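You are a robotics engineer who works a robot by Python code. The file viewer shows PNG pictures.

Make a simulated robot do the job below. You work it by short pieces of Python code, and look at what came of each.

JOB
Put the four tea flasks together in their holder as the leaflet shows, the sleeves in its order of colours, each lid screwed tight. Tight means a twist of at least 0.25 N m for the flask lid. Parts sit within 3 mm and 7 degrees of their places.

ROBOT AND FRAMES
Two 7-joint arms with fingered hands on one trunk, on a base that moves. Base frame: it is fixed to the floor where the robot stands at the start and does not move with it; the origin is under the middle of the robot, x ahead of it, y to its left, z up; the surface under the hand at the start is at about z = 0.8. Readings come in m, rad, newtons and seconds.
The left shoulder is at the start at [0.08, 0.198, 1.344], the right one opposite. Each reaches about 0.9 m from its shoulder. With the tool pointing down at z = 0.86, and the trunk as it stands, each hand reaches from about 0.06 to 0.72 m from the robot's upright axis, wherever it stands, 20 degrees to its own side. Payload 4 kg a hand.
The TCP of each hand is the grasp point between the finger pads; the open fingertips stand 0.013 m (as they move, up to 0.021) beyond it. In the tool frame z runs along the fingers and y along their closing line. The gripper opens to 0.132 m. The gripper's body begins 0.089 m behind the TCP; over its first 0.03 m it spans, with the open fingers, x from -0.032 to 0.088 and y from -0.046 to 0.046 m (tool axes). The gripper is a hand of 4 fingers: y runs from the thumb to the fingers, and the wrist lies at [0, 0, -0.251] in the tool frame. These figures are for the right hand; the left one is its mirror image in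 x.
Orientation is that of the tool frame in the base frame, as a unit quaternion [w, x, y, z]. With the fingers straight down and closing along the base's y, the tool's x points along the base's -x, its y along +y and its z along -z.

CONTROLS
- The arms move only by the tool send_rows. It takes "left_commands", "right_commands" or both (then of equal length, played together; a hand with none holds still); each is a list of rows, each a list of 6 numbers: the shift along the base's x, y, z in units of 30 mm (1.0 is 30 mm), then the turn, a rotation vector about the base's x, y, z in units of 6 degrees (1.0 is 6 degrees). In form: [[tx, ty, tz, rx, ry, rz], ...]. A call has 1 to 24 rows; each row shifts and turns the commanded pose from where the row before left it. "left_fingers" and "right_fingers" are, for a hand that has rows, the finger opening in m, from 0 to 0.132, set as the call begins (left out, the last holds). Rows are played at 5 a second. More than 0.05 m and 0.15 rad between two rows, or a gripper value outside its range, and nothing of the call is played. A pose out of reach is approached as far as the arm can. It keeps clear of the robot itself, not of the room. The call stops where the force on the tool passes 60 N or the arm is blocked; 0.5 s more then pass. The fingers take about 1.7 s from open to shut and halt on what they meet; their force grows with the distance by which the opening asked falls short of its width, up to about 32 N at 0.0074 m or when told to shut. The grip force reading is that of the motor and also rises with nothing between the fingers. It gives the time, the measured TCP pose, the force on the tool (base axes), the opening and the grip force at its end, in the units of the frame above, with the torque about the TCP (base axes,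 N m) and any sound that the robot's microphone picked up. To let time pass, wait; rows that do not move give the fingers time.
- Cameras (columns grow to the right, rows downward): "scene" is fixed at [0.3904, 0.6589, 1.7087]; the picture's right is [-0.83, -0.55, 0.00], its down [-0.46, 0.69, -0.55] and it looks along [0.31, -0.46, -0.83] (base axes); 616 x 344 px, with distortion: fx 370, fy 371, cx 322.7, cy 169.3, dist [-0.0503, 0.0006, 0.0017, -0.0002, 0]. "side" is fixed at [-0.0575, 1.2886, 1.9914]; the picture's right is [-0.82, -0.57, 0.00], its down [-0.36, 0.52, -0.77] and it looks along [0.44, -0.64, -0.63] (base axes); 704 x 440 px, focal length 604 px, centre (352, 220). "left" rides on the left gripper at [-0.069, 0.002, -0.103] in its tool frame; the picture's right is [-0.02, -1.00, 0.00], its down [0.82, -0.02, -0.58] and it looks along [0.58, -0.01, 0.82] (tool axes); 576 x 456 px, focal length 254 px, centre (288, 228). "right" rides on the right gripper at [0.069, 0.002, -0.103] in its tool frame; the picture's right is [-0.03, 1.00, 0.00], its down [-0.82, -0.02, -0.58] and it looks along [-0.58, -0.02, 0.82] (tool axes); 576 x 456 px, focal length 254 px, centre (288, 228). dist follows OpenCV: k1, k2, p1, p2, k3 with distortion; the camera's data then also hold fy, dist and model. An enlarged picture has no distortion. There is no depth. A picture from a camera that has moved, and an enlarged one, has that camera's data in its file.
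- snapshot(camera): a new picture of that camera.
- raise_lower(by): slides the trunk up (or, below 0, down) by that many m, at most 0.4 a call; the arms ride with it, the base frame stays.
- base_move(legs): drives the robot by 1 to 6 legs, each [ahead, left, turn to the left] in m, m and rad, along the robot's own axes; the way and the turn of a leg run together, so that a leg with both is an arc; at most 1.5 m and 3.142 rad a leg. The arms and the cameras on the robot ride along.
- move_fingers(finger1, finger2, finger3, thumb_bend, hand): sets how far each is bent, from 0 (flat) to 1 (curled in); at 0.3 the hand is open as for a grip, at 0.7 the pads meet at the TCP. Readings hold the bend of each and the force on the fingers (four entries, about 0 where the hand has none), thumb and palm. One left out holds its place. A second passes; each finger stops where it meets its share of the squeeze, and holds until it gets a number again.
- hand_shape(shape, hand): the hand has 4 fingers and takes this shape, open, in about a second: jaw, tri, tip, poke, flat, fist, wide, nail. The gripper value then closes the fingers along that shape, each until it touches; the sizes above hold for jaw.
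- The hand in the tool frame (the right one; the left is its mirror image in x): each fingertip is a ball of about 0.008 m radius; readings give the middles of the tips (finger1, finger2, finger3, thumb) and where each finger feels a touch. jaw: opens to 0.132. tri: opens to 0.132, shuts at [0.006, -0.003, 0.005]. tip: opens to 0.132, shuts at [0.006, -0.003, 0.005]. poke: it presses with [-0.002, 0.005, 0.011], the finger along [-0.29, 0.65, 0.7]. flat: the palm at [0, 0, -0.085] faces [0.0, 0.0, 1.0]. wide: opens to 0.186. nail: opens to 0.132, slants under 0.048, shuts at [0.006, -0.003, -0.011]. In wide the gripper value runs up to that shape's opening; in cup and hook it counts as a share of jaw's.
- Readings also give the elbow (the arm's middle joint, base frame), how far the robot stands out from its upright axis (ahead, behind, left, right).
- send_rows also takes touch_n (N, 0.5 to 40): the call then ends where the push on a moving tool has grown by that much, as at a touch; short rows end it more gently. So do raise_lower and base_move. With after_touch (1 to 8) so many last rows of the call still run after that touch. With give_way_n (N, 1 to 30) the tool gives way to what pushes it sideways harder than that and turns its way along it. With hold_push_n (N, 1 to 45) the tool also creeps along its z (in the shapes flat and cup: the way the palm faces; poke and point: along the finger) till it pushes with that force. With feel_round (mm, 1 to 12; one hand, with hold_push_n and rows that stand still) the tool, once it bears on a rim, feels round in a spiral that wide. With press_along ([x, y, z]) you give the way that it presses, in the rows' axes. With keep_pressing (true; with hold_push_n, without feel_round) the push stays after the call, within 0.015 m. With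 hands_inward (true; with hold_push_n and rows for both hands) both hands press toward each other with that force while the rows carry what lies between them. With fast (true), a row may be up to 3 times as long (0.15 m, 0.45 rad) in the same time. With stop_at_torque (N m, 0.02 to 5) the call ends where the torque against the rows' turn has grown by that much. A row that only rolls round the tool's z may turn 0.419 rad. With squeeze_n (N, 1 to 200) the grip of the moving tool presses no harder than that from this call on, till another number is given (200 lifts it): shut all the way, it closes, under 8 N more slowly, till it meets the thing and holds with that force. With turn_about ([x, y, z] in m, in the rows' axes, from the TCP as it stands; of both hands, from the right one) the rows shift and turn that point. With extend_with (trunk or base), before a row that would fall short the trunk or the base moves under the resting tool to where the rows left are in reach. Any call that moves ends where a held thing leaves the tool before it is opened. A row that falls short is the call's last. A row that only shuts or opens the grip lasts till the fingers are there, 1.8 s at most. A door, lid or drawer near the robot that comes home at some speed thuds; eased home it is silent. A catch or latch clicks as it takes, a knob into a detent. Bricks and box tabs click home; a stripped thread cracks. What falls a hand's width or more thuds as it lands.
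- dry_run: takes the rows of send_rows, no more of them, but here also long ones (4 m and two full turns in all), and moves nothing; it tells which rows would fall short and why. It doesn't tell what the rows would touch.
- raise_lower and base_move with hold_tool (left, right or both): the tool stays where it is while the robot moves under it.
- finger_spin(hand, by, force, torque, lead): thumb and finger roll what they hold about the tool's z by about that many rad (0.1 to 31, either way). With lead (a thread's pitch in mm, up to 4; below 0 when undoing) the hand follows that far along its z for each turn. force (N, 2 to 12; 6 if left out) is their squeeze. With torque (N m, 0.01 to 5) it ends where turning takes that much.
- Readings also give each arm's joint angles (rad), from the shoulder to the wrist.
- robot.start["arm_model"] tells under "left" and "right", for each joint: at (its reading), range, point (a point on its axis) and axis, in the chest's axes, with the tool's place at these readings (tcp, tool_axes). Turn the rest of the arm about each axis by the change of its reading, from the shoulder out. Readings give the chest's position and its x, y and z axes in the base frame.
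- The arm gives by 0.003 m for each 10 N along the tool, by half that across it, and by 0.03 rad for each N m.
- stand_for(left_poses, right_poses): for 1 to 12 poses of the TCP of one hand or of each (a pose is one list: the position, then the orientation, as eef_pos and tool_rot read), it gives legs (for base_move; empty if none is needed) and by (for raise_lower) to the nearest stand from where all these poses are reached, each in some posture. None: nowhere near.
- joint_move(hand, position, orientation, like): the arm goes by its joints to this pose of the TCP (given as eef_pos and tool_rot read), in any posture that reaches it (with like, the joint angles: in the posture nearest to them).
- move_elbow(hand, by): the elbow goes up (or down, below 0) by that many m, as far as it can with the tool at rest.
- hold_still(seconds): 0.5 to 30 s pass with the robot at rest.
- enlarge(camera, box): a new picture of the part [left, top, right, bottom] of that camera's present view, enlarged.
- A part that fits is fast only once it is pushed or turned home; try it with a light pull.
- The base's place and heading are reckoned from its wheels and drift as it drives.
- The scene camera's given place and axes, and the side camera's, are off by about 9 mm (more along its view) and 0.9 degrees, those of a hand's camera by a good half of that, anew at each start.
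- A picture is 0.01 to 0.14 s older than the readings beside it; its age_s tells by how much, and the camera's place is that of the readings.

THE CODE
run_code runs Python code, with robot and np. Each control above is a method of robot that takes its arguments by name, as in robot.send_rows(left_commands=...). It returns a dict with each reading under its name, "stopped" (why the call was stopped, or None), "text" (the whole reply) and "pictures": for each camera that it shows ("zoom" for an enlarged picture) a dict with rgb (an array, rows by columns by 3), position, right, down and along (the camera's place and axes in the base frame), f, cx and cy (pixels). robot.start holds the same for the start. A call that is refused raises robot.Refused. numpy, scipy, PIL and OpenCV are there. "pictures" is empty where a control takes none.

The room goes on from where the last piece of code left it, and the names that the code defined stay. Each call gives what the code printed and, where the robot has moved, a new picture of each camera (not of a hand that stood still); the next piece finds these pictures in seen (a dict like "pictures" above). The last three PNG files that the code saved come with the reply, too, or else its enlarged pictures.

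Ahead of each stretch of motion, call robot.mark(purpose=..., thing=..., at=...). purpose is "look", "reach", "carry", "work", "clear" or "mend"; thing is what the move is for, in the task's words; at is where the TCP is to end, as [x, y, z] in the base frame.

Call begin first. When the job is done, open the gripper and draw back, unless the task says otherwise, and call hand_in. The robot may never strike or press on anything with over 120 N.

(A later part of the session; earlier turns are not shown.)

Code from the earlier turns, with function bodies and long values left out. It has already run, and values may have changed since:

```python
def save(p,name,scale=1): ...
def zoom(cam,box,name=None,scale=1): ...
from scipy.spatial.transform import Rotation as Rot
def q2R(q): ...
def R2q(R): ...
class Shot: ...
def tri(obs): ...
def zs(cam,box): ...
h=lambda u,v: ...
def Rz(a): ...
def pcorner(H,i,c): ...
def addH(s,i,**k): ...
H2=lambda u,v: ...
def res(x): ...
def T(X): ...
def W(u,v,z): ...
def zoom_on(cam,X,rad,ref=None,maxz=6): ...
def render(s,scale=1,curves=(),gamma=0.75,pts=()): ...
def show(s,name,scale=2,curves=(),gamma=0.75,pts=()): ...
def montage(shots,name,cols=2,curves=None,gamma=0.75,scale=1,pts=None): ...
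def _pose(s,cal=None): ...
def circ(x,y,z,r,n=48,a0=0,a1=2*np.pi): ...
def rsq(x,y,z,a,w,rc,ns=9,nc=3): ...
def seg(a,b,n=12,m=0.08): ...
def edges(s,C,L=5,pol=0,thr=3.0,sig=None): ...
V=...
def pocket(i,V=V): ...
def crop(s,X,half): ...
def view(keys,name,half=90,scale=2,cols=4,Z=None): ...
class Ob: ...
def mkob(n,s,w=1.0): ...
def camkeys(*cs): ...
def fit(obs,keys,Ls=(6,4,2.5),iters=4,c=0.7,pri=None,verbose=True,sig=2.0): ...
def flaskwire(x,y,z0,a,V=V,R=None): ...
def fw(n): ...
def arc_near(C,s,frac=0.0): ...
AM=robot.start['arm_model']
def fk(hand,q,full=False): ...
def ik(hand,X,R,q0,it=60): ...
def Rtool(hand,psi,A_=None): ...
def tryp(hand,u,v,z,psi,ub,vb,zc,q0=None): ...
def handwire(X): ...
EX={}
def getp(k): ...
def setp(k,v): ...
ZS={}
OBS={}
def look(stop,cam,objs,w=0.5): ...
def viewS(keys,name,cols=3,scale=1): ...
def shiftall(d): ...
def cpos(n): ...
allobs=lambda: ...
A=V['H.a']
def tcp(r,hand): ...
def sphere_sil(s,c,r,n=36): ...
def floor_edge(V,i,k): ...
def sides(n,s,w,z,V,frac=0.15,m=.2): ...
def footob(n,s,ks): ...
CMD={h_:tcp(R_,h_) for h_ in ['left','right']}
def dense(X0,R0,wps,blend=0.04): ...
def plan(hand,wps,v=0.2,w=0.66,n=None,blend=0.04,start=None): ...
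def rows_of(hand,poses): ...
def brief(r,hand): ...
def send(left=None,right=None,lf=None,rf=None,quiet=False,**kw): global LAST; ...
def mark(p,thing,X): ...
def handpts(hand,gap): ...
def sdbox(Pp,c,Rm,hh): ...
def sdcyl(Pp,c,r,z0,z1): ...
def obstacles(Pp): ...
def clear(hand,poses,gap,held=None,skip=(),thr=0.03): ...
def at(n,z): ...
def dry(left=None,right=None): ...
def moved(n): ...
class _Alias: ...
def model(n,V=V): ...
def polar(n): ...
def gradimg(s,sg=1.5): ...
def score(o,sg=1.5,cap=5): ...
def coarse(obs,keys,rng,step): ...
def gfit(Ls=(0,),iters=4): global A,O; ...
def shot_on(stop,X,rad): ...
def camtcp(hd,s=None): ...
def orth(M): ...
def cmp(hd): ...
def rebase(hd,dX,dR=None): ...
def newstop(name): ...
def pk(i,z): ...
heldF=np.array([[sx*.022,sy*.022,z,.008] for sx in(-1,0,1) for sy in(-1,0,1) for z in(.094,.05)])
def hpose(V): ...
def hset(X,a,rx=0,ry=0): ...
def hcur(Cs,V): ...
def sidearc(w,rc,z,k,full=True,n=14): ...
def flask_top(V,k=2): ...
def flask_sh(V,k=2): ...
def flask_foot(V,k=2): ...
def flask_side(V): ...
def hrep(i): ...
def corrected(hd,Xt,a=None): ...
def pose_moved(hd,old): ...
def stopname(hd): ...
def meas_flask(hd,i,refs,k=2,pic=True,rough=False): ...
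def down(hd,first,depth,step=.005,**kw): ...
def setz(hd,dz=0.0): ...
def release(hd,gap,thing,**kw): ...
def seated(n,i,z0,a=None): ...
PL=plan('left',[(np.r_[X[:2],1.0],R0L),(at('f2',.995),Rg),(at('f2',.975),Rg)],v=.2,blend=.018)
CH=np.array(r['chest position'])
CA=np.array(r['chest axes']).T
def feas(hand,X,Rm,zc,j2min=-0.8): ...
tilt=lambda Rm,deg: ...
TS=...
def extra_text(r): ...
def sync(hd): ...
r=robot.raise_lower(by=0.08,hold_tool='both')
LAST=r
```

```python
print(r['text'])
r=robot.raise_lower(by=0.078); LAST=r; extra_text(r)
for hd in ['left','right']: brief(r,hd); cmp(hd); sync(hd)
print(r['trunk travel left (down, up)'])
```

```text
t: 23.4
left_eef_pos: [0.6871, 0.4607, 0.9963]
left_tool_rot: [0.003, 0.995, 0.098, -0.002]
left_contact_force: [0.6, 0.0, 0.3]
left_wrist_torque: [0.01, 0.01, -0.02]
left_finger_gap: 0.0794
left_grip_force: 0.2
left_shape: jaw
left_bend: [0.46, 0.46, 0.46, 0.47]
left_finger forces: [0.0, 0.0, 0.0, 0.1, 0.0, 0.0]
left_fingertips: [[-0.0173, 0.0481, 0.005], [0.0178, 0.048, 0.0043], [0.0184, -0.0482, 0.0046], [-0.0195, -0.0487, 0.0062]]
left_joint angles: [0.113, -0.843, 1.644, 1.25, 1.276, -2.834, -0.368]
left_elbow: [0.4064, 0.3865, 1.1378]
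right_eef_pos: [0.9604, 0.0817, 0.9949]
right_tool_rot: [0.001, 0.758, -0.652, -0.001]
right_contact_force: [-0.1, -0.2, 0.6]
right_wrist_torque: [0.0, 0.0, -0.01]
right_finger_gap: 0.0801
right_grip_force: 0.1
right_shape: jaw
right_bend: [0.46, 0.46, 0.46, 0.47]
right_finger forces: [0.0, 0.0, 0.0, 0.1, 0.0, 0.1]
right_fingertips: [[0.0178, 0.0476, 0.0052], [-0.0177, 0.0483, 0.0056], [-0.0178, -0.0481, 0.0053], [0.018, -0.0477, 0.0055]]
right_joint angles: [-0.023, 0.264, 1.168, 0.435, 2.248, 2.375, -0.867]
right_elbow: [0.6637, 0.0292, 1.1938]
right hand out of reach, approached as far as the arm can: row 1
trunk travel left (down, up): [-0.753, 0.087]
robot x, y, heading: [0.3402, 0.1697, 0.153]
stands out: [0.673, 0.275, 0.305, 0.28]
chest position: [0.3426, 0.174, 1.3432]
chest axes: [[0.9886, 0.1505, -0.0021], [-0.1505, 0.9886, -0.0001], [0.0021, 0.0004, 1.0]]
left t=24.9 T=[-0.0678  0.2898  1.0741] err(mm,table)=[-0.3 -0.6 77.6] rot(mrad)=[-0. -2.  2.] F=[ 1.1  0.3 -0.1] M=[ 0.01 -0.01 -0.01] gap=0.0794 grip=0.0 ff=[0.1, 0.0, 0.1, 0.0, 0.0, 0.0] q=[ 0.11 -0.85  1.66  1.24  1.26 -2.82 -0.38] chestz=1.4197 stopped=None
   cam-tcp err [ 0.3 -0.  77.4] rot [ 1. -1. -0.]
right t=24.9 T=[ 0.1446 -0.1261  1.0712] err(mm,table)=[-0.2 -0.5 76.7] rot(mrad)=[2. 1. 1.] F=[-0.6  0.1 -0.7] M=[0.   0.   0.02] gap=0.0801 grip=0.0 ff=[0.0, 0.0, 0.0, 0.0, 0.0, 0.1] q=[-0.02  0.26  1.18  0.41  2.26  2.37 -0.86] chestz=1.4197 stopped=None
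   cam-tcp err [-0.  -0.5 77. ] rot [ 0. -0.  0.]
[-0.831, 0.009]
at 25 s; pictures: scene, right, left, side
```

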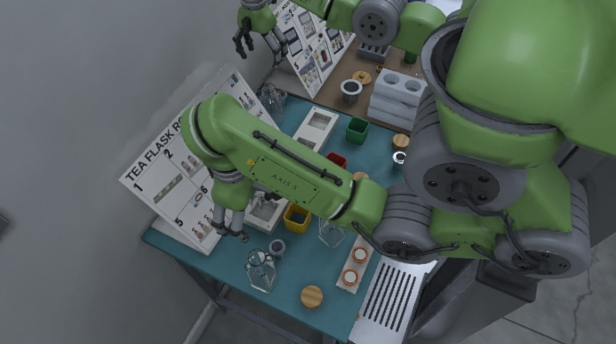

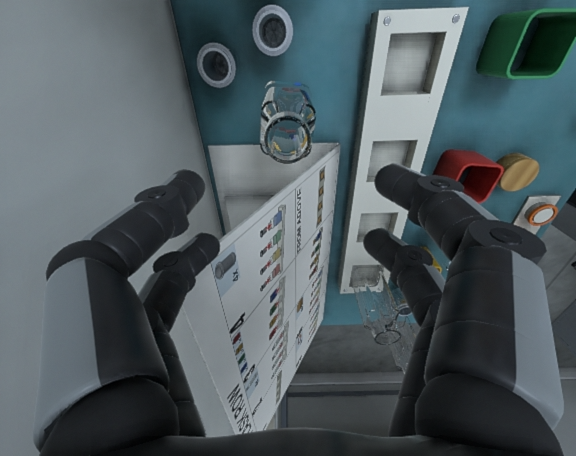

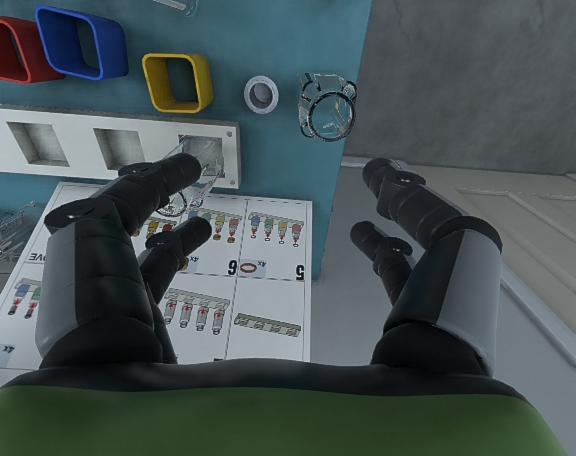

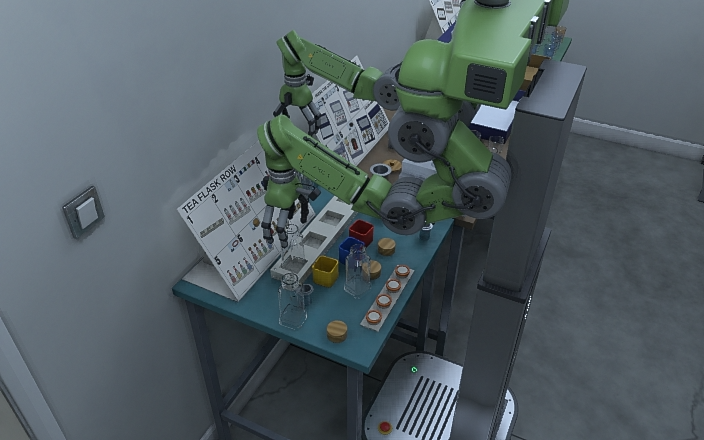

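```python
def lookfit(hd,objs,L=(12,6,3)):
    st_=stopname(hd); look(st_,hd,objs); ob=[OBS[st_,n] for n in objs if (st_,n) in OBS]
    fit(ob,camkeys(st_),Ls=L,verbose=False)
    print(st_,{o.name:(len(o.res()),float(np.median(np.abs(o.res())).round(2))) for o in ob if len(o.res())},np.round(EX[st_]*1000,1)); return st_
a=lookfit('left',['f2','yellow','blue','p2','p3','sA']); b=lookfit('right',['f4','p4','sC','sD','green','lC','r4'])
viewS([k for k in ZS if k[0] in(a,b) and k[1]!='full'],'a.png',5,.6)
gfit()
Rg=Rtool('left',V['f2.a']-A)
PL=plan('left',[(at('f2',1.0),Rg),(at('f2',.96),Rg)],v=.18,blend=.03); clear('left',PL,.08); dry(PL)
```

```text
l12 {'f2': (98, 0.15), 'yellow': (98, 0.25), 'blue': (98, 0.17), 'p2': (38, 0.39), 'p3': (48, 0.3), 'sA': (98, 0.06)} [ 0.2 -0.7  0.   0.1  1.3  0.6]
r13 {'f4': (98, 0.15), 'p4': (48, 0.18), 'sC': (98, 0.08), 'sD': (98, 0.09), 'green': (82, 0.37), 'lC': (49, 0.21), 'r4': (147, 0.13)} [-1.   0.5  0.3 -0.5 -0.4  0. ]
med 0.1128328955210067
left [ 0.0046  0.0031 -0.0044 -0.0032 -0.0094 -0.008 ] [0.4 1.2 1.6 1.1 1.2 1.4]
right [-0.0021 -0.0032  0.0043 -0.009   0.0046  0.0051] [0.7 1.2 1.6 0.9 1.2 1.4]
{'H.x': (np.float64(0.7982), np.float64(0.5)), 'H.y': (np.float64(0.1839), np.float64(0.5)), 'H.a': (np.float64(0.1509), np.float64(1.5)), 'H.z': (np.float64(0.8263), np.float64(2.0)), 'H.p': (np.float64(0.1145), np.float64(0.2)), 'H.w': (np.float64(0.0599), np.float64(0.1)), 'fl.z': (np.float64(0.946), np.float64(1.9)), 'fl.ro': (np.float64(0.0203), np.float64(0.0)), 'sl.z': (np.float64(0.8513), np.float64(2.0)), 'sl.wo': (np.float64(0.0586), np.float64(0.1)), 'sl.wi': (np.float64(0.0529), np.float64(0.1)), 'sl.ro': (np.float64(0.0118), np.float64(0.3)), 'sl.ri': (np.float64(0.0093), np.float64(0.3)), 'st.z': (np.float64(0.8473), np.float64(2.0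)), 'st.ri': (np.float64(0.0139), np.float64(0.0)), 'st.zf': (np.float64(0.8434), np.float64(2.0)), 'st.rf': (np.float64(0.0204), np.float64(0.0)), 'pg.z': (np.float64(0.8175), np.float64(2.0)), 'pg.r': (np.float64(0.0139), np.float64(0.0)), 'rg.z': (np.float64(0.8175), np.float64(2.0)), 'rg.ro': (np.float64(0.0204), np.float64(0.0)), 'rg.ri': (np.float64(0.0165), np.float64(0.0)), 'ld.z': (np.float64(0.8227), np.float64(2.0)), 'ld.r': (np.float64(0.0254), np.float64(0.1)), 'fl.ri': (np.float64(0.0171), np.float64(0.0))}
l0 [ 0.1 -0.2 -0.1 -0.2 -0.1 -0.2]
r0 [-0.1  0.3  0.4  0.2  0.1  0.2]
r1 [ 0.5 -0.5 -0.7  0.1 -0.2  0.3]
l1 [-0.1  0.4 -1.1  0.5  0.5 -0.1]
l2 [-0.1  0.6  0.   0.9  0.  -0.3]
r2 [ 0.4 -0.5 -0.1  0.3  0.1 -0.6]
l3 [-0.4  0.6  0.2 -0.2  0.1  0.2]
l4 [ 0.8  0.5  0.1  0.1 -0.3  0.2]
l5 [-0.5 -0.5  0.3 -0.4  0.2 -0.2]
l6 [-0.3 -0.7  0.6 -0.7  0.  -0.4]
l11 [ 0.3  0.2  0.6 -0.3 -0.5  0.3]
l12 [-0.2 -0.2 -0.3  0.5  0.7  0.5]
r13 [-0.5  0.2  0.2 -0.1 -0.1 -0. ]
clear left 5 rows {'f2': (0.0208, 5)}
dry: left hand would fall short: row 1, 2, 3, 4 (row 1: the arm would meet the robot's body; short by 0.017 m and 0.0 rad; another posture of the arm reaches the last pose; with extend_with the robot looks for a place from which the rows are in reach)
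left fingertips at the last pose, as now bent (base frame): [[0.652, 0.444, 0.956], [0.687, 0.452, 0.956], [0.667, 0.546, 0.956], [0.631, 0.538, 0.955]]
at 25 s; pictures: scene, side, a.png
```

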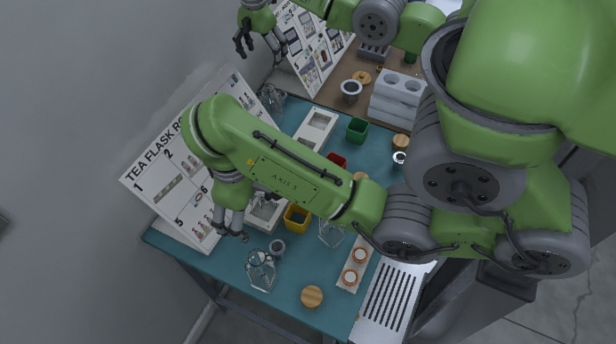

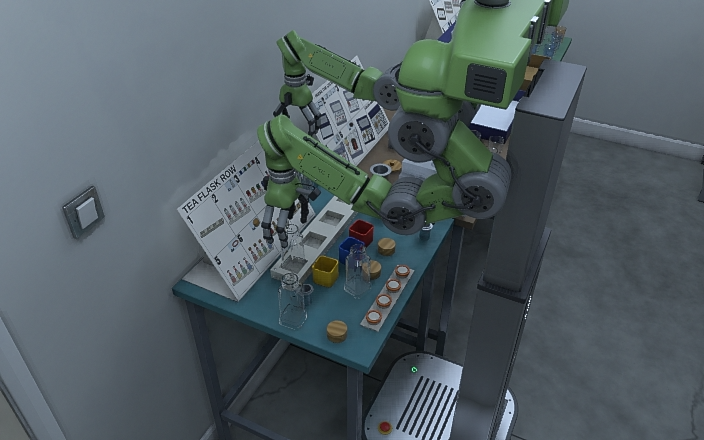

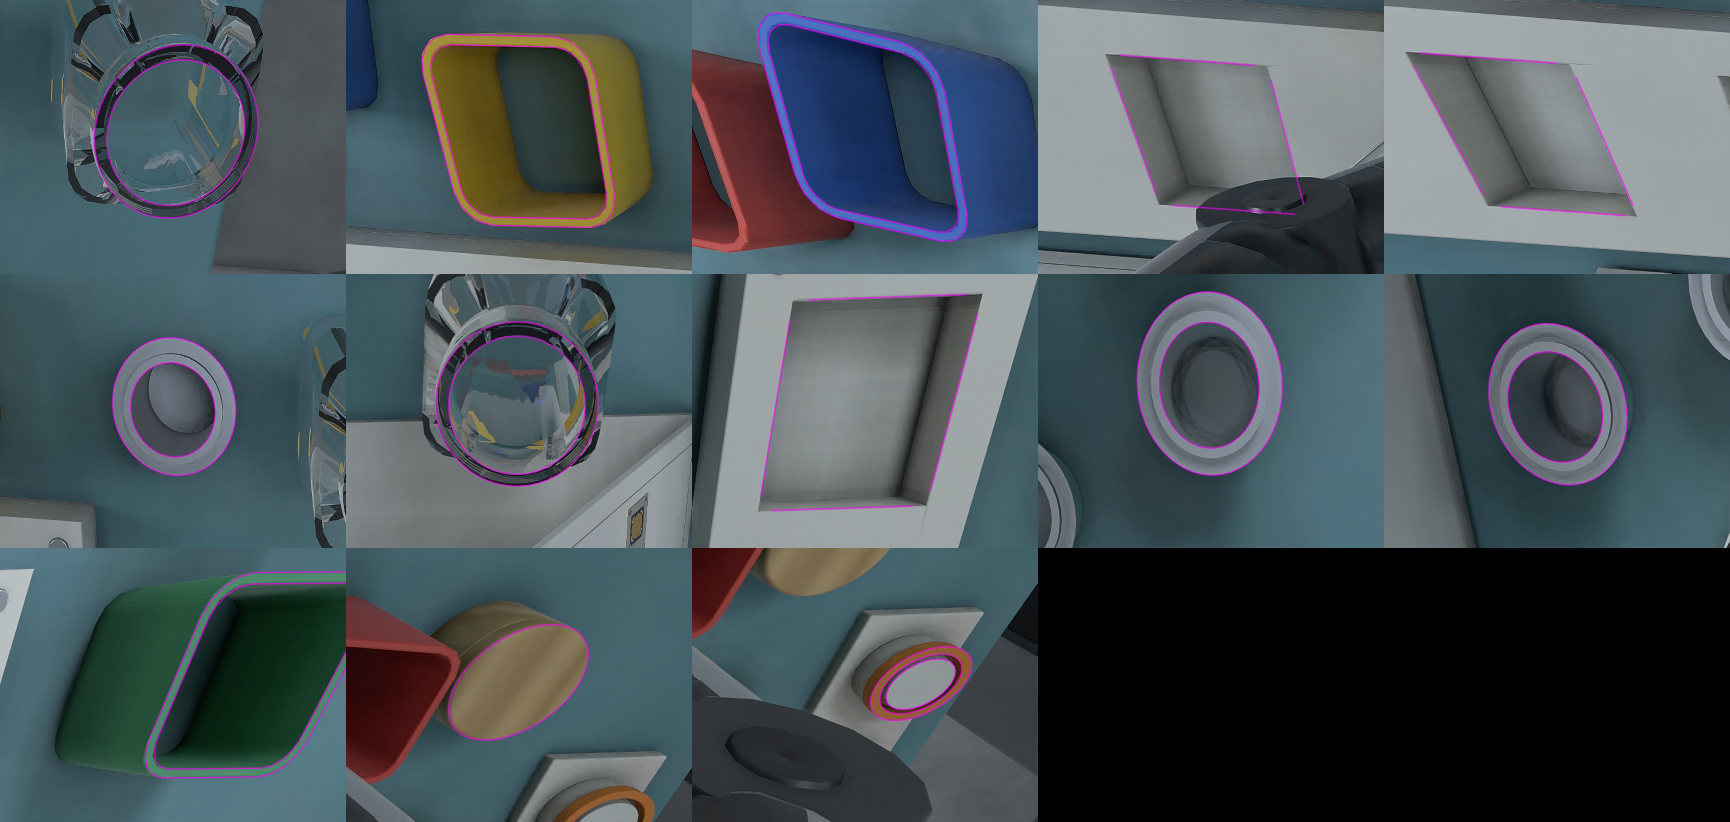

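```python
X=CMD['left'][0]; tX=T(X)
def dryq(left=None,right=None):
    a={}
    if left and right:
        n=max(len(left),len(right)); left=left+[left[-1]]*(n-len(left)); right=right+[right[-1]]*(n-len(right))
    if left: a['left_commands']=rows_of('left',left[:24])
    if right: a['right_commands']=rows_of('right',right[:24])
    r=robot.dry_run(**a); t=[l for l in r['text'].split('\n') if 'fingertips' not in l]; print('dry:',' | '.join(t)); return r
for wps in [[(W(tX[0],tX[1],1.0),Rg),(at('f2',.985),Rg),(at('f2',.9),Rg)],
            [(W(tX[0]+.01,.31,1.01),Rg),(at('f2',.98),Rg),(at('f2',.9),Rg)],
            [(W(tX[0]+.02,.32,1.01),Rg),(at('f2',.975),Rg),(at('f2',.9),Rg)]]:
    PL=plan('left',wps,v=.15,blend=.02); clear('left',PL,.08); dryq(PL)
```

```text
clear left 8 rows {'f2': (0.0107, 8)}
dry: left hand would fall short: row 4 (row 4: the arm would meet the robot's body; short by 0.028 m and 0.0 rad; another posture of the arm reaches the last pose; with extend_with the robot looks for a place from which the rows are in reach)
clear left 8 rows {'f2': (0.0107, 8)}
dry: left hand would fall short: row 1, 2, 3, 4, 5 (row 1: the arm would meet the robot's body; short by 0.013 m and 0.0 rad; another posture of the arm reaches the last pose; with extend_with the robot looks for a place from which the rows are in reach)
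clear left 8 rows {'f2': (0.0107, 8)}
dry: left hand would fall short: row 1, 2, 3, 4, 5 (row 1: the arm would meet the robot's body; short by 0.014 m and 0.0 rad; another posture of the arm reaches the last pose; with extend_with the robot looks for a place from which the rows are in reach)
at 25 s; pictures: scene, side
```

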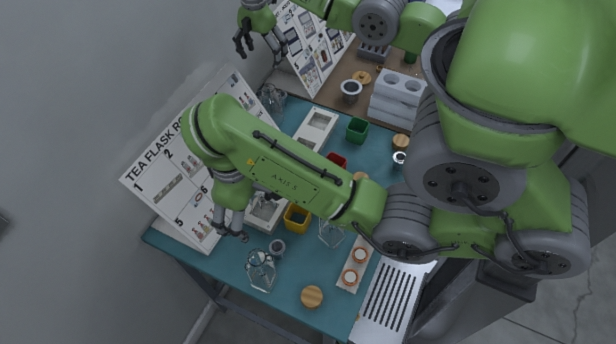

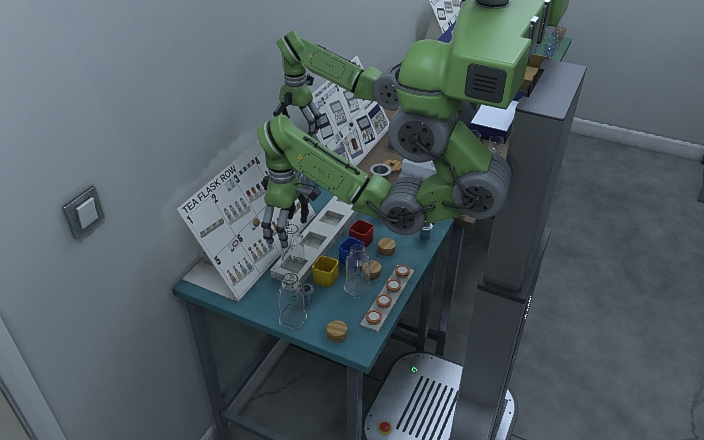

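```python
def chest(): return np.array(LAST['chest position']),np.array(LAST['chest axes']).T
def family(hand,X,Rm,q0=None):
    c,CA=chest(); Xc=CA.T@(X-c); Rc=CA.T@Rm
    q,e=ik(hand,Xc,Rc,np.array(LAST[hand+'_joint angles']) if q0 is None else q0)
    if e>1e-3: print('no ik',e); return []
    out=[q]; lo,hi=np.array(AM[hand]['range']).T
    for sgn in (1,-1):
        qq=q.copy()
        for _ in range(30):
            x,Rt,p,a=fk(hand,qq,True); J=np.r_[np.cross(a,x-p).T,a.T]; nv=np.linalg.svd(J)[2][-1]; nv*=np.sign(nv[2])*sgn
            qn,e=ik(hand,Xc,Rc,qq+.15*nv,10)
            if e>1e-3 or np.linalg.norm(qn-qq)<.02: break
            qq=qn; out.append(qq)
    return sorted(out,key=lambda q:q[2])
print('limit pose j3 point',fk('left',[0.117,-0.859,1.674,1.239,1.286,-2.84,-0.363],True)[2][2])
for n,z in [('f2',1.0),('f2',.9),('r1',.83),('lA',.83),('lA',.92),('f3',.99)]:
    print(n,z)
    for q in family('left',at(n,z),Rg)[::2]:
        p=fk('left',q,True)[2]; print('  ',np.round(q,2),'j3',np.round(p[2],3),'elbow z',round(p[3][2]+1.42,3))
```

```text
limit pose j3 point [-0.0486  0.1814 -0.1095]
f2 1.0
   [ 0.25 -0.58  0.99  1.65  1.3  -2.86 -0.47] j3 [-0.011  0.173 -0.14 ] elbow z 1.14
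   [ 0.25 -0.65  1.09  1.58  1.18 -2.73 -0.59] j3 [-0.02   0.171 -0.134] elbow z 1.151
   [ 0.25 -0.74  1.24  1.47  1.06 -2.59 -0.71] j3 [-0.032  0.168 -0.124] elbow z 1.166
   [ 0.25 -0.84  1.4   1.35  0.95 -2.46 -0.81] j3 [-0.043  0.165 -0.112] elbow z 1.185
   [ 0.25 -0.95  1.56  1.22  0.86 -2.33 -0.91] j3 [-0.054  0.162 -0.098] elbow z 1.206
f2 0.9
   [ 0.25  0.11 -0.45  2.26  0.96 -2.47 -0.81] j3 [ 0.095  0.201 -0.166] elbow z 1.083
   [ 0.25 -0.01 -0.22  2.15  0.97 -2.48 -0.79] j3 [ 0.076  0.196 -0.167] elbow z 1.081
   [ 0.25 -0.14  0.02  2.03  0.96 -2.47 -0.8 ] j3 [ 0.056  0.191 -0.166] elbow z 1.083
   [ 0.25 -0.26  0.25  1.89  0.93 -2.42 -0.84] j3 [ 0.037  0.186 -0.162] elbow z 1.09
   [ 0.25 -0.37  0.47  1.76  0.88 -2.36 -0.88] j3 [ 0.018  0.181 -0.156] elbow z 1.101
   [ 0.25 -0.49  0.68  1.62  0.83 -2.28 -0.94] j3 [ 0.001  0.177 -0.148] elbow z 1.114
   [ 0.25 -0.6   0.89  1.47  0.77 -2.19 -1.  ] j3 [-0.014  0.173 -0.138] elbow z 1.131
   [ 0.25 -0.71  1.09  1.31  0.71 -2.09 -1.05] j3 [-0.028  0.169 -0.128] elbow z 1.15
   [ 0.25 -0.81  1.28  1.15  0.66 -1.99 -1.11] j3 [-0.04   0.166 -0.116] elbow z 1.171
   [ 0.25 -0.9   1.47  0.98  0.6  -1.88 -1.16] j3 [-0.049  0.164 -0.105] elbow z 1.194
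   [ 0.25 -0.98  1.65  0.8   0.55 -1.78 -1.21] j3 [-0.057  0.162 -0.094] elbow z 1.218
r1 0.83
   [-0.16 -0.52 -0.45  2.44  0.55 -1.76 -0.81] j3 [-0.005  0.209 -0.145] elbow z 1.15
   [-0.16 -0.62 -0.25  2.34  0.55 -1.77 -0.81] j3 [-0.019  0.212 -0.136] elbow z 1.148
   [-0.16 -0.75 -0.01  2.22  0.55 -1.76 -0.81] j3 [-0.035  0.214 -0.123] elbow z 1.15
   [-0.16 -0.87  0.23  2.09  0.53 -1.73 -0.82] j3 [-0.049  0.216 -0.108] elbow z 1.156
   [-0.16 -1.    0.45  1.95  0.51 -1.68 -0.85] j3 [-0.062  0.218 -0.09 ] elbow z 1.167
   [-0.16 -1.13  0.67  1.81  0.48 -1.62 -0.87] j3 [-0.072  0.22  -0.072] elbow z 1.182
lA 0.83
   [ 0.4  -0.28 -0.45  2.33  0.63 -1.95 -1.28] j3 [ 0.035  0.178 -0.161] elbow z 1.11
   [ 0.4  -0.39 -0.23  2.23  0.64 -1.96 -1.27] j3 [ 0.019  0.171 -0.155] elbow z 1.108
   [ 0.4  -0.52  0.01  2.1   0.64 -1.95 -1.28] j3 [ 0.001  0.164 -0.146] elbow z 1.11
   [ 0.4  -0.64  0.24  1.97  0.62 -1.92 -1.29] j3 [-0.015  0.157 -0.134] elbow z 1.117
   [ 0.4  -0.76  0.47  1.83  0.59 -1.86 -1.32] j3 [-0.029  0.151 -0.121] elbow z 1.128
   [ 0.4  -0.89  0.69  1.69  0.56 -1.8  -1.35] j3 [-0.042  0.146 -0.106] elbow z 1.142
   [ 0.4  -1.01  0.9   1.54  0.53 -1.72 -1.39] j3 [-0.053  0.141 -0.09 ] elbow z 1.16
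   [ 0.4  -1.12  1.11  1.38  0.49 -1.63 -1.42] j3 [-0.062  0.137 -0.073] elbow z 1.179
lA 0.92
   [ 0.4  -0.32 -0.34  2.56  0.95 -2.45 -0.97] j3 [ 0.029  0.176 -0.159] elbow z 1.106
   [ 0.4  -0.44 -0.09  2.44  0.95 -2.45 -0.97] j3 [ 0.011  0.168 -0.151] elbow z 1.106
   [ 0.4  -0.57  0.14  2.32  0.92 -2.41 -0.99] j3 [-0.006  0.161 -0.141] elbow z 1.111
   [ 0.4  -0.7   0.36  2.19  0.88 -2.35 -1.04] j3 [-0.022  0.154 -0.128] elbow z 1.121
   [ 0.4  -0.83  0.57  2.06  0.82 -2.27 -1.09] j3 [-0.037  0.148 -0.113] elbow z 1.135
   [ 0.4  -0.96  0.78  1.94  0.76 -2.18 -1.15] j3 [-0.049  0.143 -0.096] elbow z 1.153
   [ 0.4  -1.1   0.97  1.81  0.71 -2.08 -1.21] j3 [-0.06   0.138 -0.077] elbow z 1.172
f3 0.99
   [-0.5  -0.75  0.76  2.06  1.3  -2.86  0.28] j3 [-0.023  0.251 -0.122] elbow z 1.13
   [-0.5  -0.81  0.83  2.01  1.21 -2.77  0.2 ] j3 [-0.029  0.254 -0.116] elbow z 1.137
   [-0.5  -0.91  0.97  1.92  1.09 -2.63  0.07] j3 [-0.039  0.26  -0.103] elbow z 1.152
   [-0.5  -1.03  1.13  1.82  0.98 -2.49 -0.04] j3 [-0.049  0.265 -0.087] elbow z 1.17
   [-0.5  -1.15  1.29  1.72  0.88 -2.36 -0.13] j3 [-0.057  0.27  -0.068] elbow z 1.19
at 25 s; pictures: none, as the robot has not moved
```

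```python
def jpath(hand,q1,n=12):
    c,CA=chest(); q0=np.array(LAST[hand+'_joint angles'])
    return [(c+CA@fk(hand,q0+(q1-q0)*t)[0],CA@fk(hand,q0+(q1-q0)*t)[1]) for t in np.linspace(0,1,n+1)[1:]]
Xh=at('f2',.98); fam=family('left',Xh,Rg); q=[q for q in fam if q[5]>-2.76][0]; print(np.round(q,2),fk('left',q,True)[2][2])
jp=jpath('left',q); print(np.array([T(p[0]) for p in jp])); clear('left',jp,.08)
def jmove(hand,X,Rm,q):
    global LAST
    r=robot.joint_move(hand=hand,position=[float(k) for k in X],orientation=[float(k) for k in R2q(Rm)],like=[float(k) for k in q]); LAST=r
    CMD[hand]=(np.array(X),Rm); brief(r,hand); extra_text(r); return r
mark('reach','tea flask',at('f2',.9))
r=jmove('left',Xh,Rg,q); cmp('left')
```

```text
[ 0.25 -0.54  0.89  1.68  1.18 -2.73 -0.59] [-0.0063  0.1746 -0.1434]
[[-0.0703  0.2922  1.0671]
 [-0.0714  0.2957  1.0579]
 [-0.0726  0.2991  1.0489]
 [-0.074   0.3025  1.0402]
 [-0.0755  0.3059  1.0317]
 [-0.0771  0.3093  1.0235]
 [-0.0789  0.3126  1.0155]
 [-0.0809  0.3158  1.0078]
 [-0.0829  0.319   1.0004]
 [-0.0851  0.3222  0.9933]
 [-0.0874  0.3253  0.9865]
 [-0.0898  0.3283  0.98  ]]
clear left 12 rows {'f2': (0.0274, 12)}
left t=26.2 T=[-0.0864  0.2918  1.0075] err(mm,table)=[  3.4 -36.5  27.5] rot(mrad)=[-15.  69. -89.] F=[-0.1  1.3  0.5] M=[ 0.01 -0.01  0.  ] gap=0.0794 grip=0.1 ff=[0.0, 0.1, 0.1, 0.0, 0.0, 0.0] q=[ 0.12 -0.77  1.37  1.35  1.16 -2.71 -0.57] chestz=1.4196 stopped=stopped (left hand): the arm was blocked (arm near the robot's body); the commanded pose is now the measured one
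   >> stops so far: 1 | stopped (left hand): the arm was blocked (arm near the robot's body); the commanded pose is now the measured one
   cam-tcp err [  2.3 -37.1  25.2] rot [-16.  70. -88.]
at 26 s; pictures: scene, left, side
```

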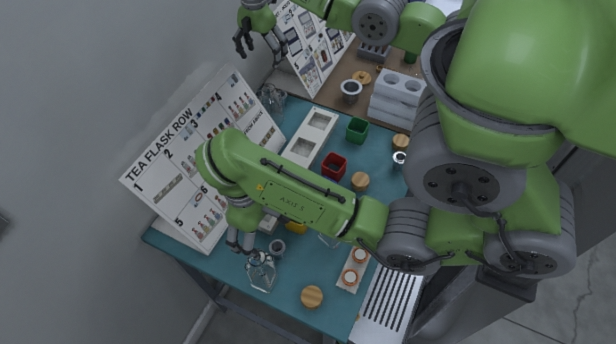

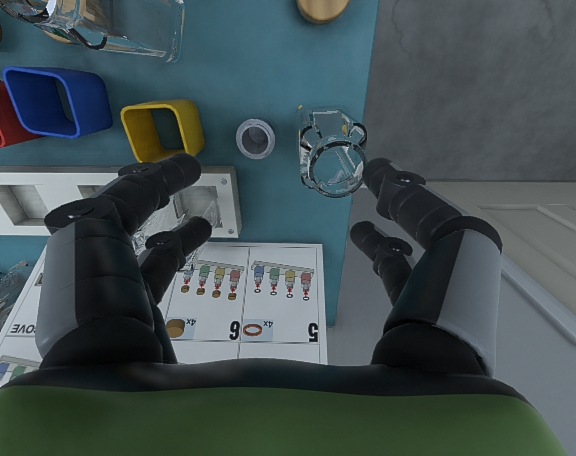

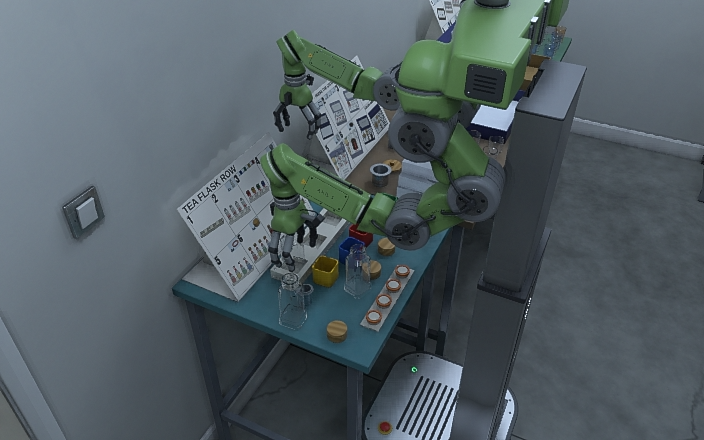

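```python
sync('left')
import re
def probe(hd,wps,v=.15):
    P_=plan(hd,wps,v=v,blend=.02); r=robot.dry_run(**{hd+'_commands':rows_of(hd,P_[:24])})
    t=' | '.join(l for l in r['text'].split('\n') if 'fingertips' not in l)
    return t.replace('with extend_with the robot looks for a place from which the rows are in reach','').replace("the arm would meet the robot's body",'BODY').replace('another posture of the arm reaches the last pose','OTHER')+f' /{len(P_)}'
for u,v,z in [(-.09,.29,.99),(-.09,.31,.99),(-.09,.328,.99),(-.07,.328,.99),(-.05,.328,.99),(-.03,.328,.99),(-.09,.29,.9),(-.09,.31,.9),(-.09,.328,.9),(-.12,.29,.99),(-.2,.27,.9),(-.215,.324,.83),(-.28,.242,.83),(-.193,.156,.99)]:
    print((u,v,z),probe('left',[(W(u,v,z),Rg)]))
print('via front',probe('left',[(W(-.03,.29,.99),Rg),(W(-.03,.328,.98),Rg),(at('f2',.975),Rg),(at('f2',.9),Rg)]))
```

```text
(-0.09, 0.29, 0.99) every row is in reach /1
(-0.09, 0.31, 0.99) every row is in reach /1
(-0.09, 0.328, 0.99) left hand would fall short: row 1, 2 (row 1: BODY; short by 0.02 m and 0.052 rad; OTHER; ) /2
(-0.07, 0.328, 0.99) every row is in reach /2
(-0.05, 0.328, 0.99) every row is in reach /4
(-0.03, 0.328, 0.99) every row is in reach /4
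(-0.09, 0.29, 0.9) every row is in reach /5
(-0.09, 0.31, 0.9) every row is in reach /5
(-0.09, 0.328, 0.9) every row is in reach /6
(-0.12, 0.29, 0.99) left hand would fall short: row 2 (row 2: BODY; short by 0.015 m and 0.052 rad; OTHER; ) /2
(-0.2, 0.27, 0.9) every row is in reach /7
(-0.215, 0.324, 0.83) left hand would fall short: row 1, 2, 3, 4, 5, 6, 7, 8, 9 (row 1: BODY; short by 0.011 m and 0.0 rad; no clear posture reaches the last pose from here; it does with the base 0.071 m ahead and 0.071 to the left; it does with the tool turned by [0.262, 0.052, 0.0] rad about the base axes; ) /9
(-0.28, 0.242, 0.83) every row is in reach /11
(-0.193, 0.156, 0.99) every row is in reach /8
via front every row is in reach /9
at 26 s; pictures: scene, side
```

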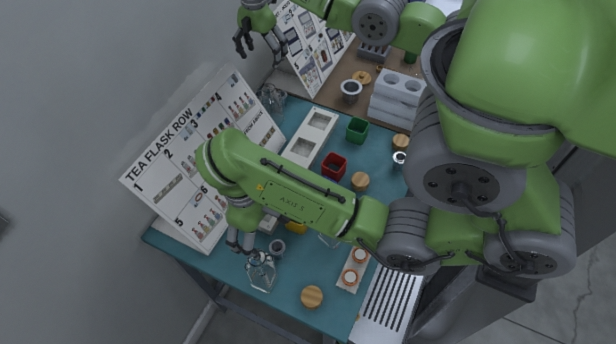

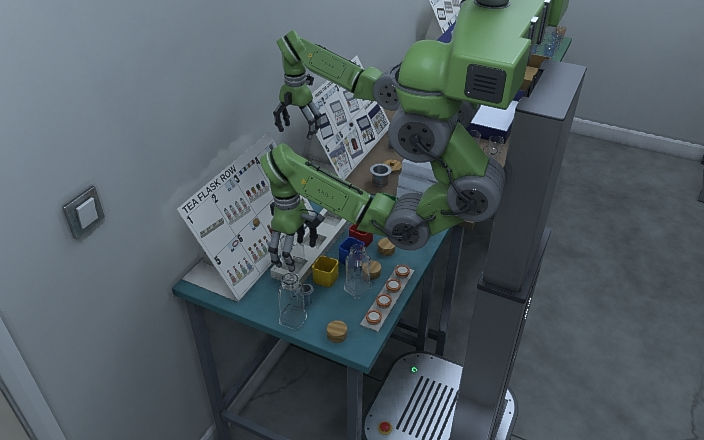

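```python
s=zs('side',[360,40,600,280]); c,CA=chest(); p=fk('left',LAST['left_joint angles'],True)[2]
show(s,'a.png',2,[np.array([c+CA@k for k in p]),np.array([c+CA@[x,y,-.1] for x,y in [(-.1,.1),(-.1,-.1),(-.25,-.1),(-.25,.1),(-.1,.1)]])],gamma=.6)
print(p)
```

```text
[[ 0.0773  0.196   0.1005]
 [ 0.0775  0.1961  0.0005]
 [-0.0378  0.1818 -0.1208]
 [ 0.0862  0.1974 -0.2387]
 [ 0.1894  0.2102 -0.236 ]
 [ 0.3806  0.234  -0.1592]
 [ 0.3761  0.2333 -0.2291]]
at 26 s; pictures: a.png
```

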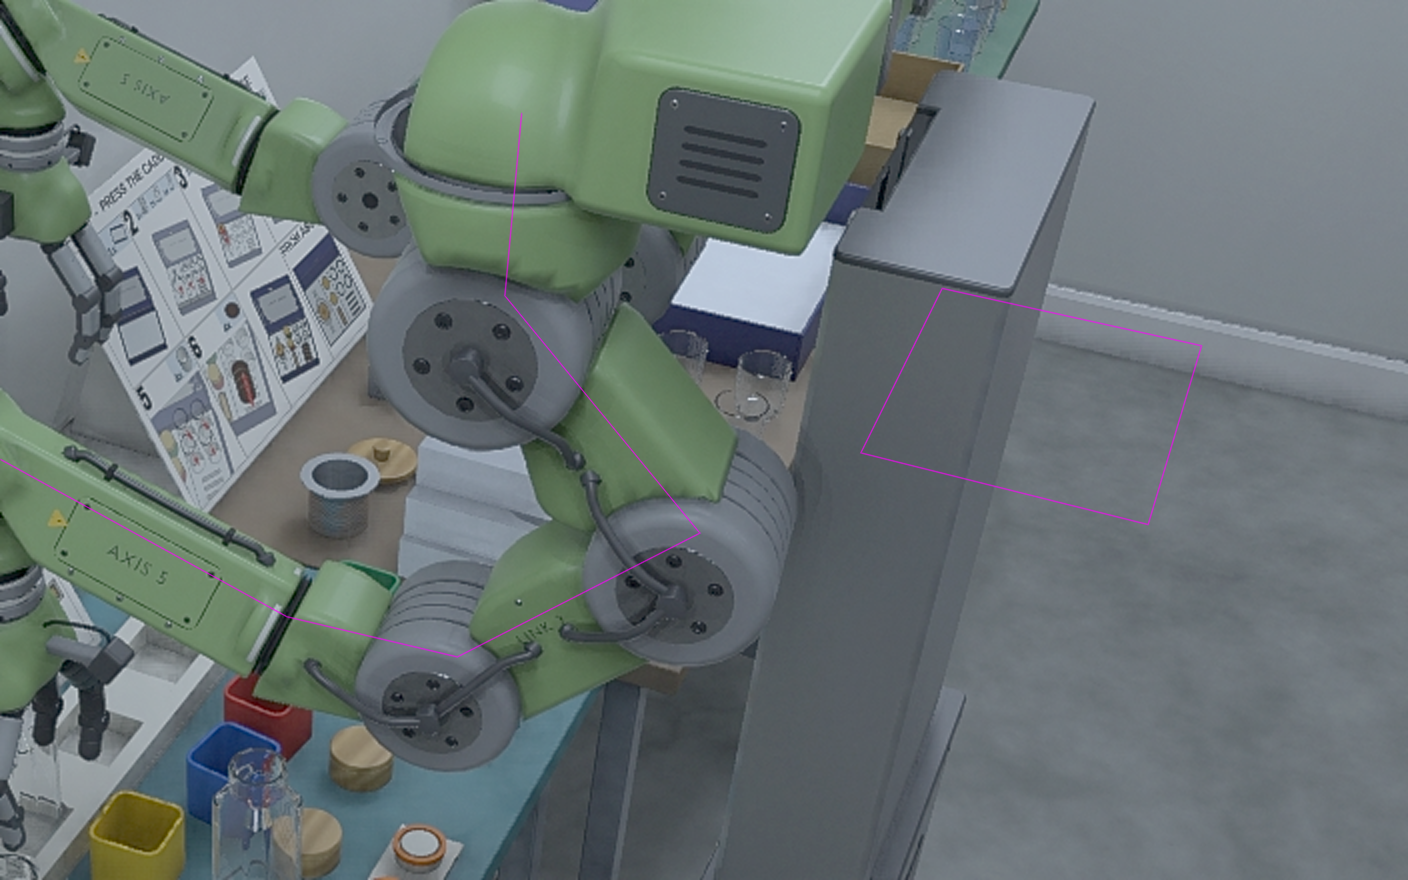

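```python
tf=T(at('f2',0))
wps=[(W(-.062,tf[1]+.0015,.982),Rg),(at('f2',.945),Rg),(at('f2',.899),Rg)]
PL=plan('left',wps,v=.13,blend=.015); clear('left',PL,.08); dryq(PL)
```

```text
clear left 7 rows {'f2': (0.0107, 7)}
dry: every row is in reach
at 26 s; pictures: scene, side
```

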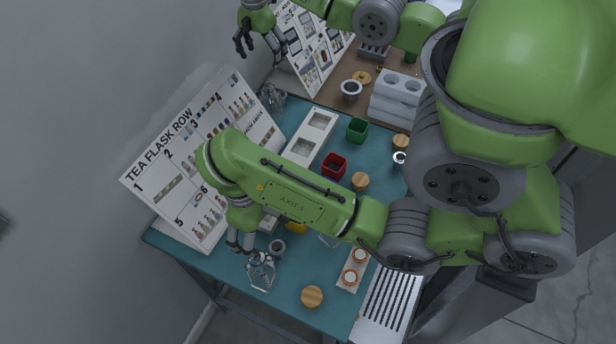

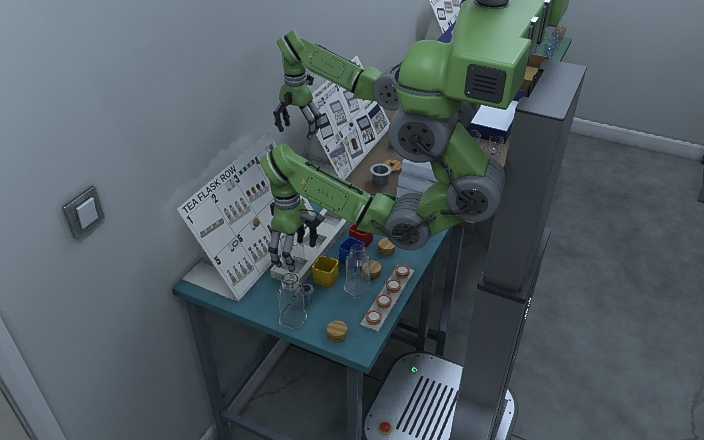

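```python
mark('reach','tea flask',at('f2',.899))
r=send(left=plan('left',[(W(-.064,tf[1],.978),Rg)],n=4)); cmp('left')
PL=plan('left',[(at('f2',.945),Rg),(at('f2',.899),Rg)],v=.12,blend=.015); clear('left',PL,.08); dryq(PL)
print(fk('left',r['left_joint angles'],True)[2][2])
```

```text
left t=27.7 T=[-0.0639  0.3292  0.9789] err(mm,table)=[0.1 0.9 0.9] rot(mrad)=[-2. -2. -1.] F=[0.7 0.4 0. ] M=[-0.03 -0.03  0.02] gap=0.0794 grip=0.0 ff=[0.1, 0.1, 0.0, 0.0, 0.1, 0.1] q=[ 0.23 -0.59  1.1   1.44  1.03 -2.55 -0.72] chestz=1.4173 stopped=None
   >> stops so far: 1
   cam-tcp err [1. 0. 0.] rot [-4. -2. -2.]
clear left 5 rows {'f2': (0.0107, 5)}
dry: every row is in reach
[-0.0132  0.1748 -0.1393]
at 28 s; pictures: scene, left, side
```

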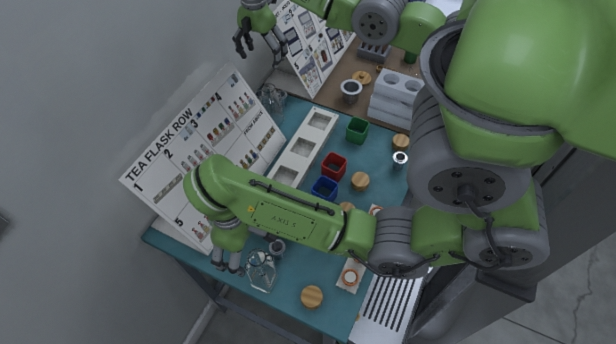

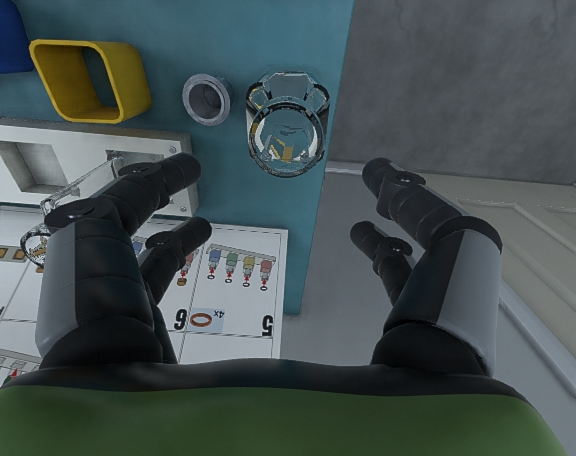

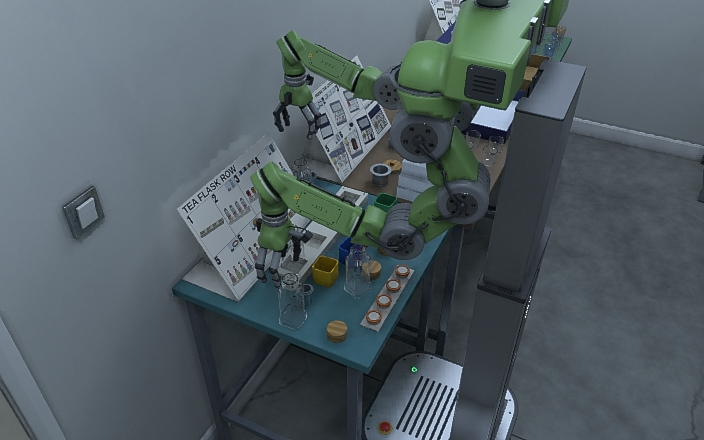

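```python
st_=lookfit('left',['f2','yellow','sA'])
a=shot_on(st_,at('f2',.88),.045); montage([a],'a.png',1,[fw('f2')],scale=1.5)
if max(np.abs(EX[st_][:3]))<.002:
    rebase('left',[.4,.4,.4],[-2,-1,-1])
    PL=plan('left',[(at('f2',.945),Rg),(at('f2',.899),Rg)],v=.12,blend=.015)
    r=send(left=PL); cmp('left')
    if np.linalg.norm(np.array(r['left_eef_pos'])-CMD['left'][0])<.003:
        r=send(left=[CMD['left']],lf=0.0,squeeze_n=20); print(r['left_fingertips'])
```

```text
l14 {'f2': (98, 0.17), 'yellow': (98, 0.19), 'sA': (98, 0.14)} [-0.4  0.2  0.  -0.   0.4  0.8]
left t=29.2 T=[-0.0904  0.3289  0.899 ] err(mm,table)=[-0.6  0.6  0. ] rot(mrad)=[-2. -2. -1.] F=[ 0.1  0.4 -0.5] M=[-0.04 -0.   -0.04] gap=0.0794 grip=0.1 ff=[0.0, 0.0, 0.1, 0.0, 0.1, 0.1] q=[ 0.25 -0.57  0.81  1.54  0.8  -2.23 -0.97] chestz=1.4172 stopped=None
   >> stops so far: 1
   cam-tcp err [-0.8 -0.8 -0.2] rot [-3. -1. -3.]
left t=31.2 T=[-0.0904  0.3289  0.8985] err(mm,table)=[-0.6  0.6 -0.5] rot(mrad)=[-2. -2. -1.] F=[ 0.2 -0.7  0.1] M=[-0.01  0.02  0.01] gap=0.0453 grip=19.9 ff=[16.9, 18.3, 17.2, 0.1, 18.8, 0.0] q=[ 0.25 -0.57  0.81  1.54  0.8  -2.23 -0.97] chestz=1.4172 stopped=None
   >> left_mean force: [-0.12, 0.14, 0.0] | left_touch: [[-0.0174, 0.0252, 0.0044], [0.0177, 0.0261, 0.0051], [0.0183, -0.0258, 0.0055], [-0.0175, -0.0252, 0.0049]] | right_mean force: [-0.06, -0.14, 0.05] | stops so far: 1
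[[-0.0181, 0.0297, 0.0055], [0.0181, 0.0313, 0.0053], [0.0181, -0.0311, 0.0049], [-0.019, -0.0302, 0.0046]]
at 31 s; pictures: scene, left, side, a.png
```

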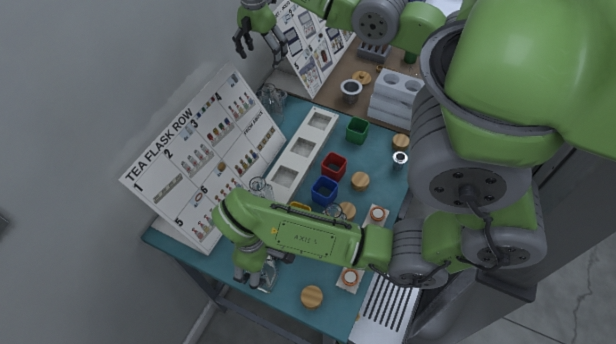

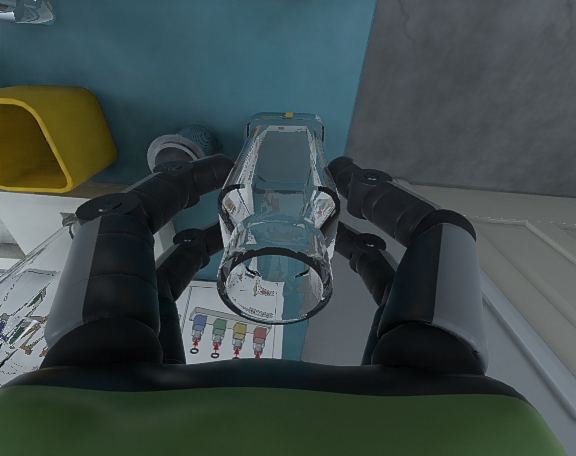

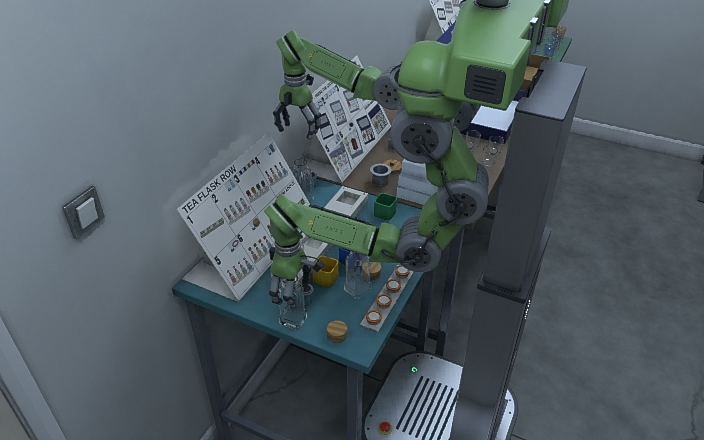

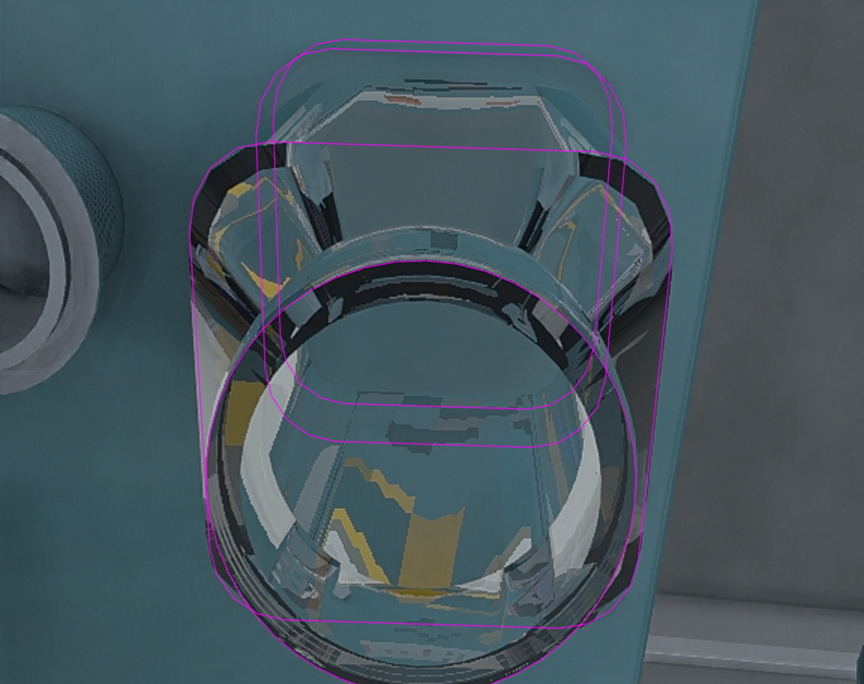

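```python
def extra_text(r):
    std=('eef_pos','tool_rot','contact_force','wrist_torque','finger_gap','grip_force','_shape','_bend','finger forces','fingertips','joint angles','_elbow','trunk travel','robot x, y','stands out','chest ','joints allow','stops so far','mean force')
    t=[l for l in r['text'].split('\n') if l.strip() and not l.startswith('t:') and not any(k in l.split(':')[0] for k in std)]
    if t: print('   >>',' | '.join(t))
def ok(r): return 'fall short' not in r['text'] and 'out of reach' not in r['text'] and not r['stopped']
R0L=Rtool('left',0); R0R=Rtool('right',0)
wps=[(W(-.085,tf[1]-.003,.972),Rg,.012),(W(-.085,.075,.972),R0L,.04),(pk(2,.968),R0L,.02),(pk(2,.934),R0L)]
PL=plan('left',wps,v=.18); c_=clear('left',PL,.05,heldF,skip=['f2','table']); d_=dryq(PL)
if ok(d_) and min(v[0] for k,v in c_.items() if k!='holder')>.008:
    mark('carry','tea flask',pk(2,.907))
    r=send(left=PL); cmp('left')
    hset(CMD['left'][0]+[0,0,-.1025],A)
    meas_flask('left',2,['p3'],rough=True)
```

```text
clear left 14 rows {'sA': (0.0195, 3), 'yellow': (0.0187, 7), 'f1': (0.0282, 6), 'blue': (0.0183, 10), 'holder': (0.0057, 14)}
dry: every row is in reach
left t=35.2 T=[-0.0023  0.0553  0.9327] err(mm,table)=[-2.3 -2.  -1.3] rot(mrad)=[ 2. -0.  1.] F=[-0.3  0.6 -2.1] M=[-0.02  0.03  0.  ] gap=0.0452 grip=19.8 ff=[16.9, 18.0, 17.1, 0.0, 18.1, 0.0] q=[-0.5  -0.17  0.95  1.    0.8  -2.24 -0.27] chestz=1.4163 stopped=None
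   >> left_touch: [[-0.0178, 0.025, 0.0051], [0.0182, 0.0261, 0.0049], [0.0183, -0.0261, 0.0047], [-0.0175, -0.0252, 0.0045]]
   cam-tcp err [-1.4 -2.3 -1.1] rot [2. 2. 2.]
res [np.float64(0.19), np.float64(0.16), np.float64(0.11), np.float64(0.37), np.float64(0.52)] extra [-0.2  1.  -0.1  0.6  0.1  0.3]
foot vs pocket mm [-0.64 -0.43  4.44] tilt/yaw mrad [10.1  9.2  8.4]
at 35 s; pictures: scene, left, side, a.png
```

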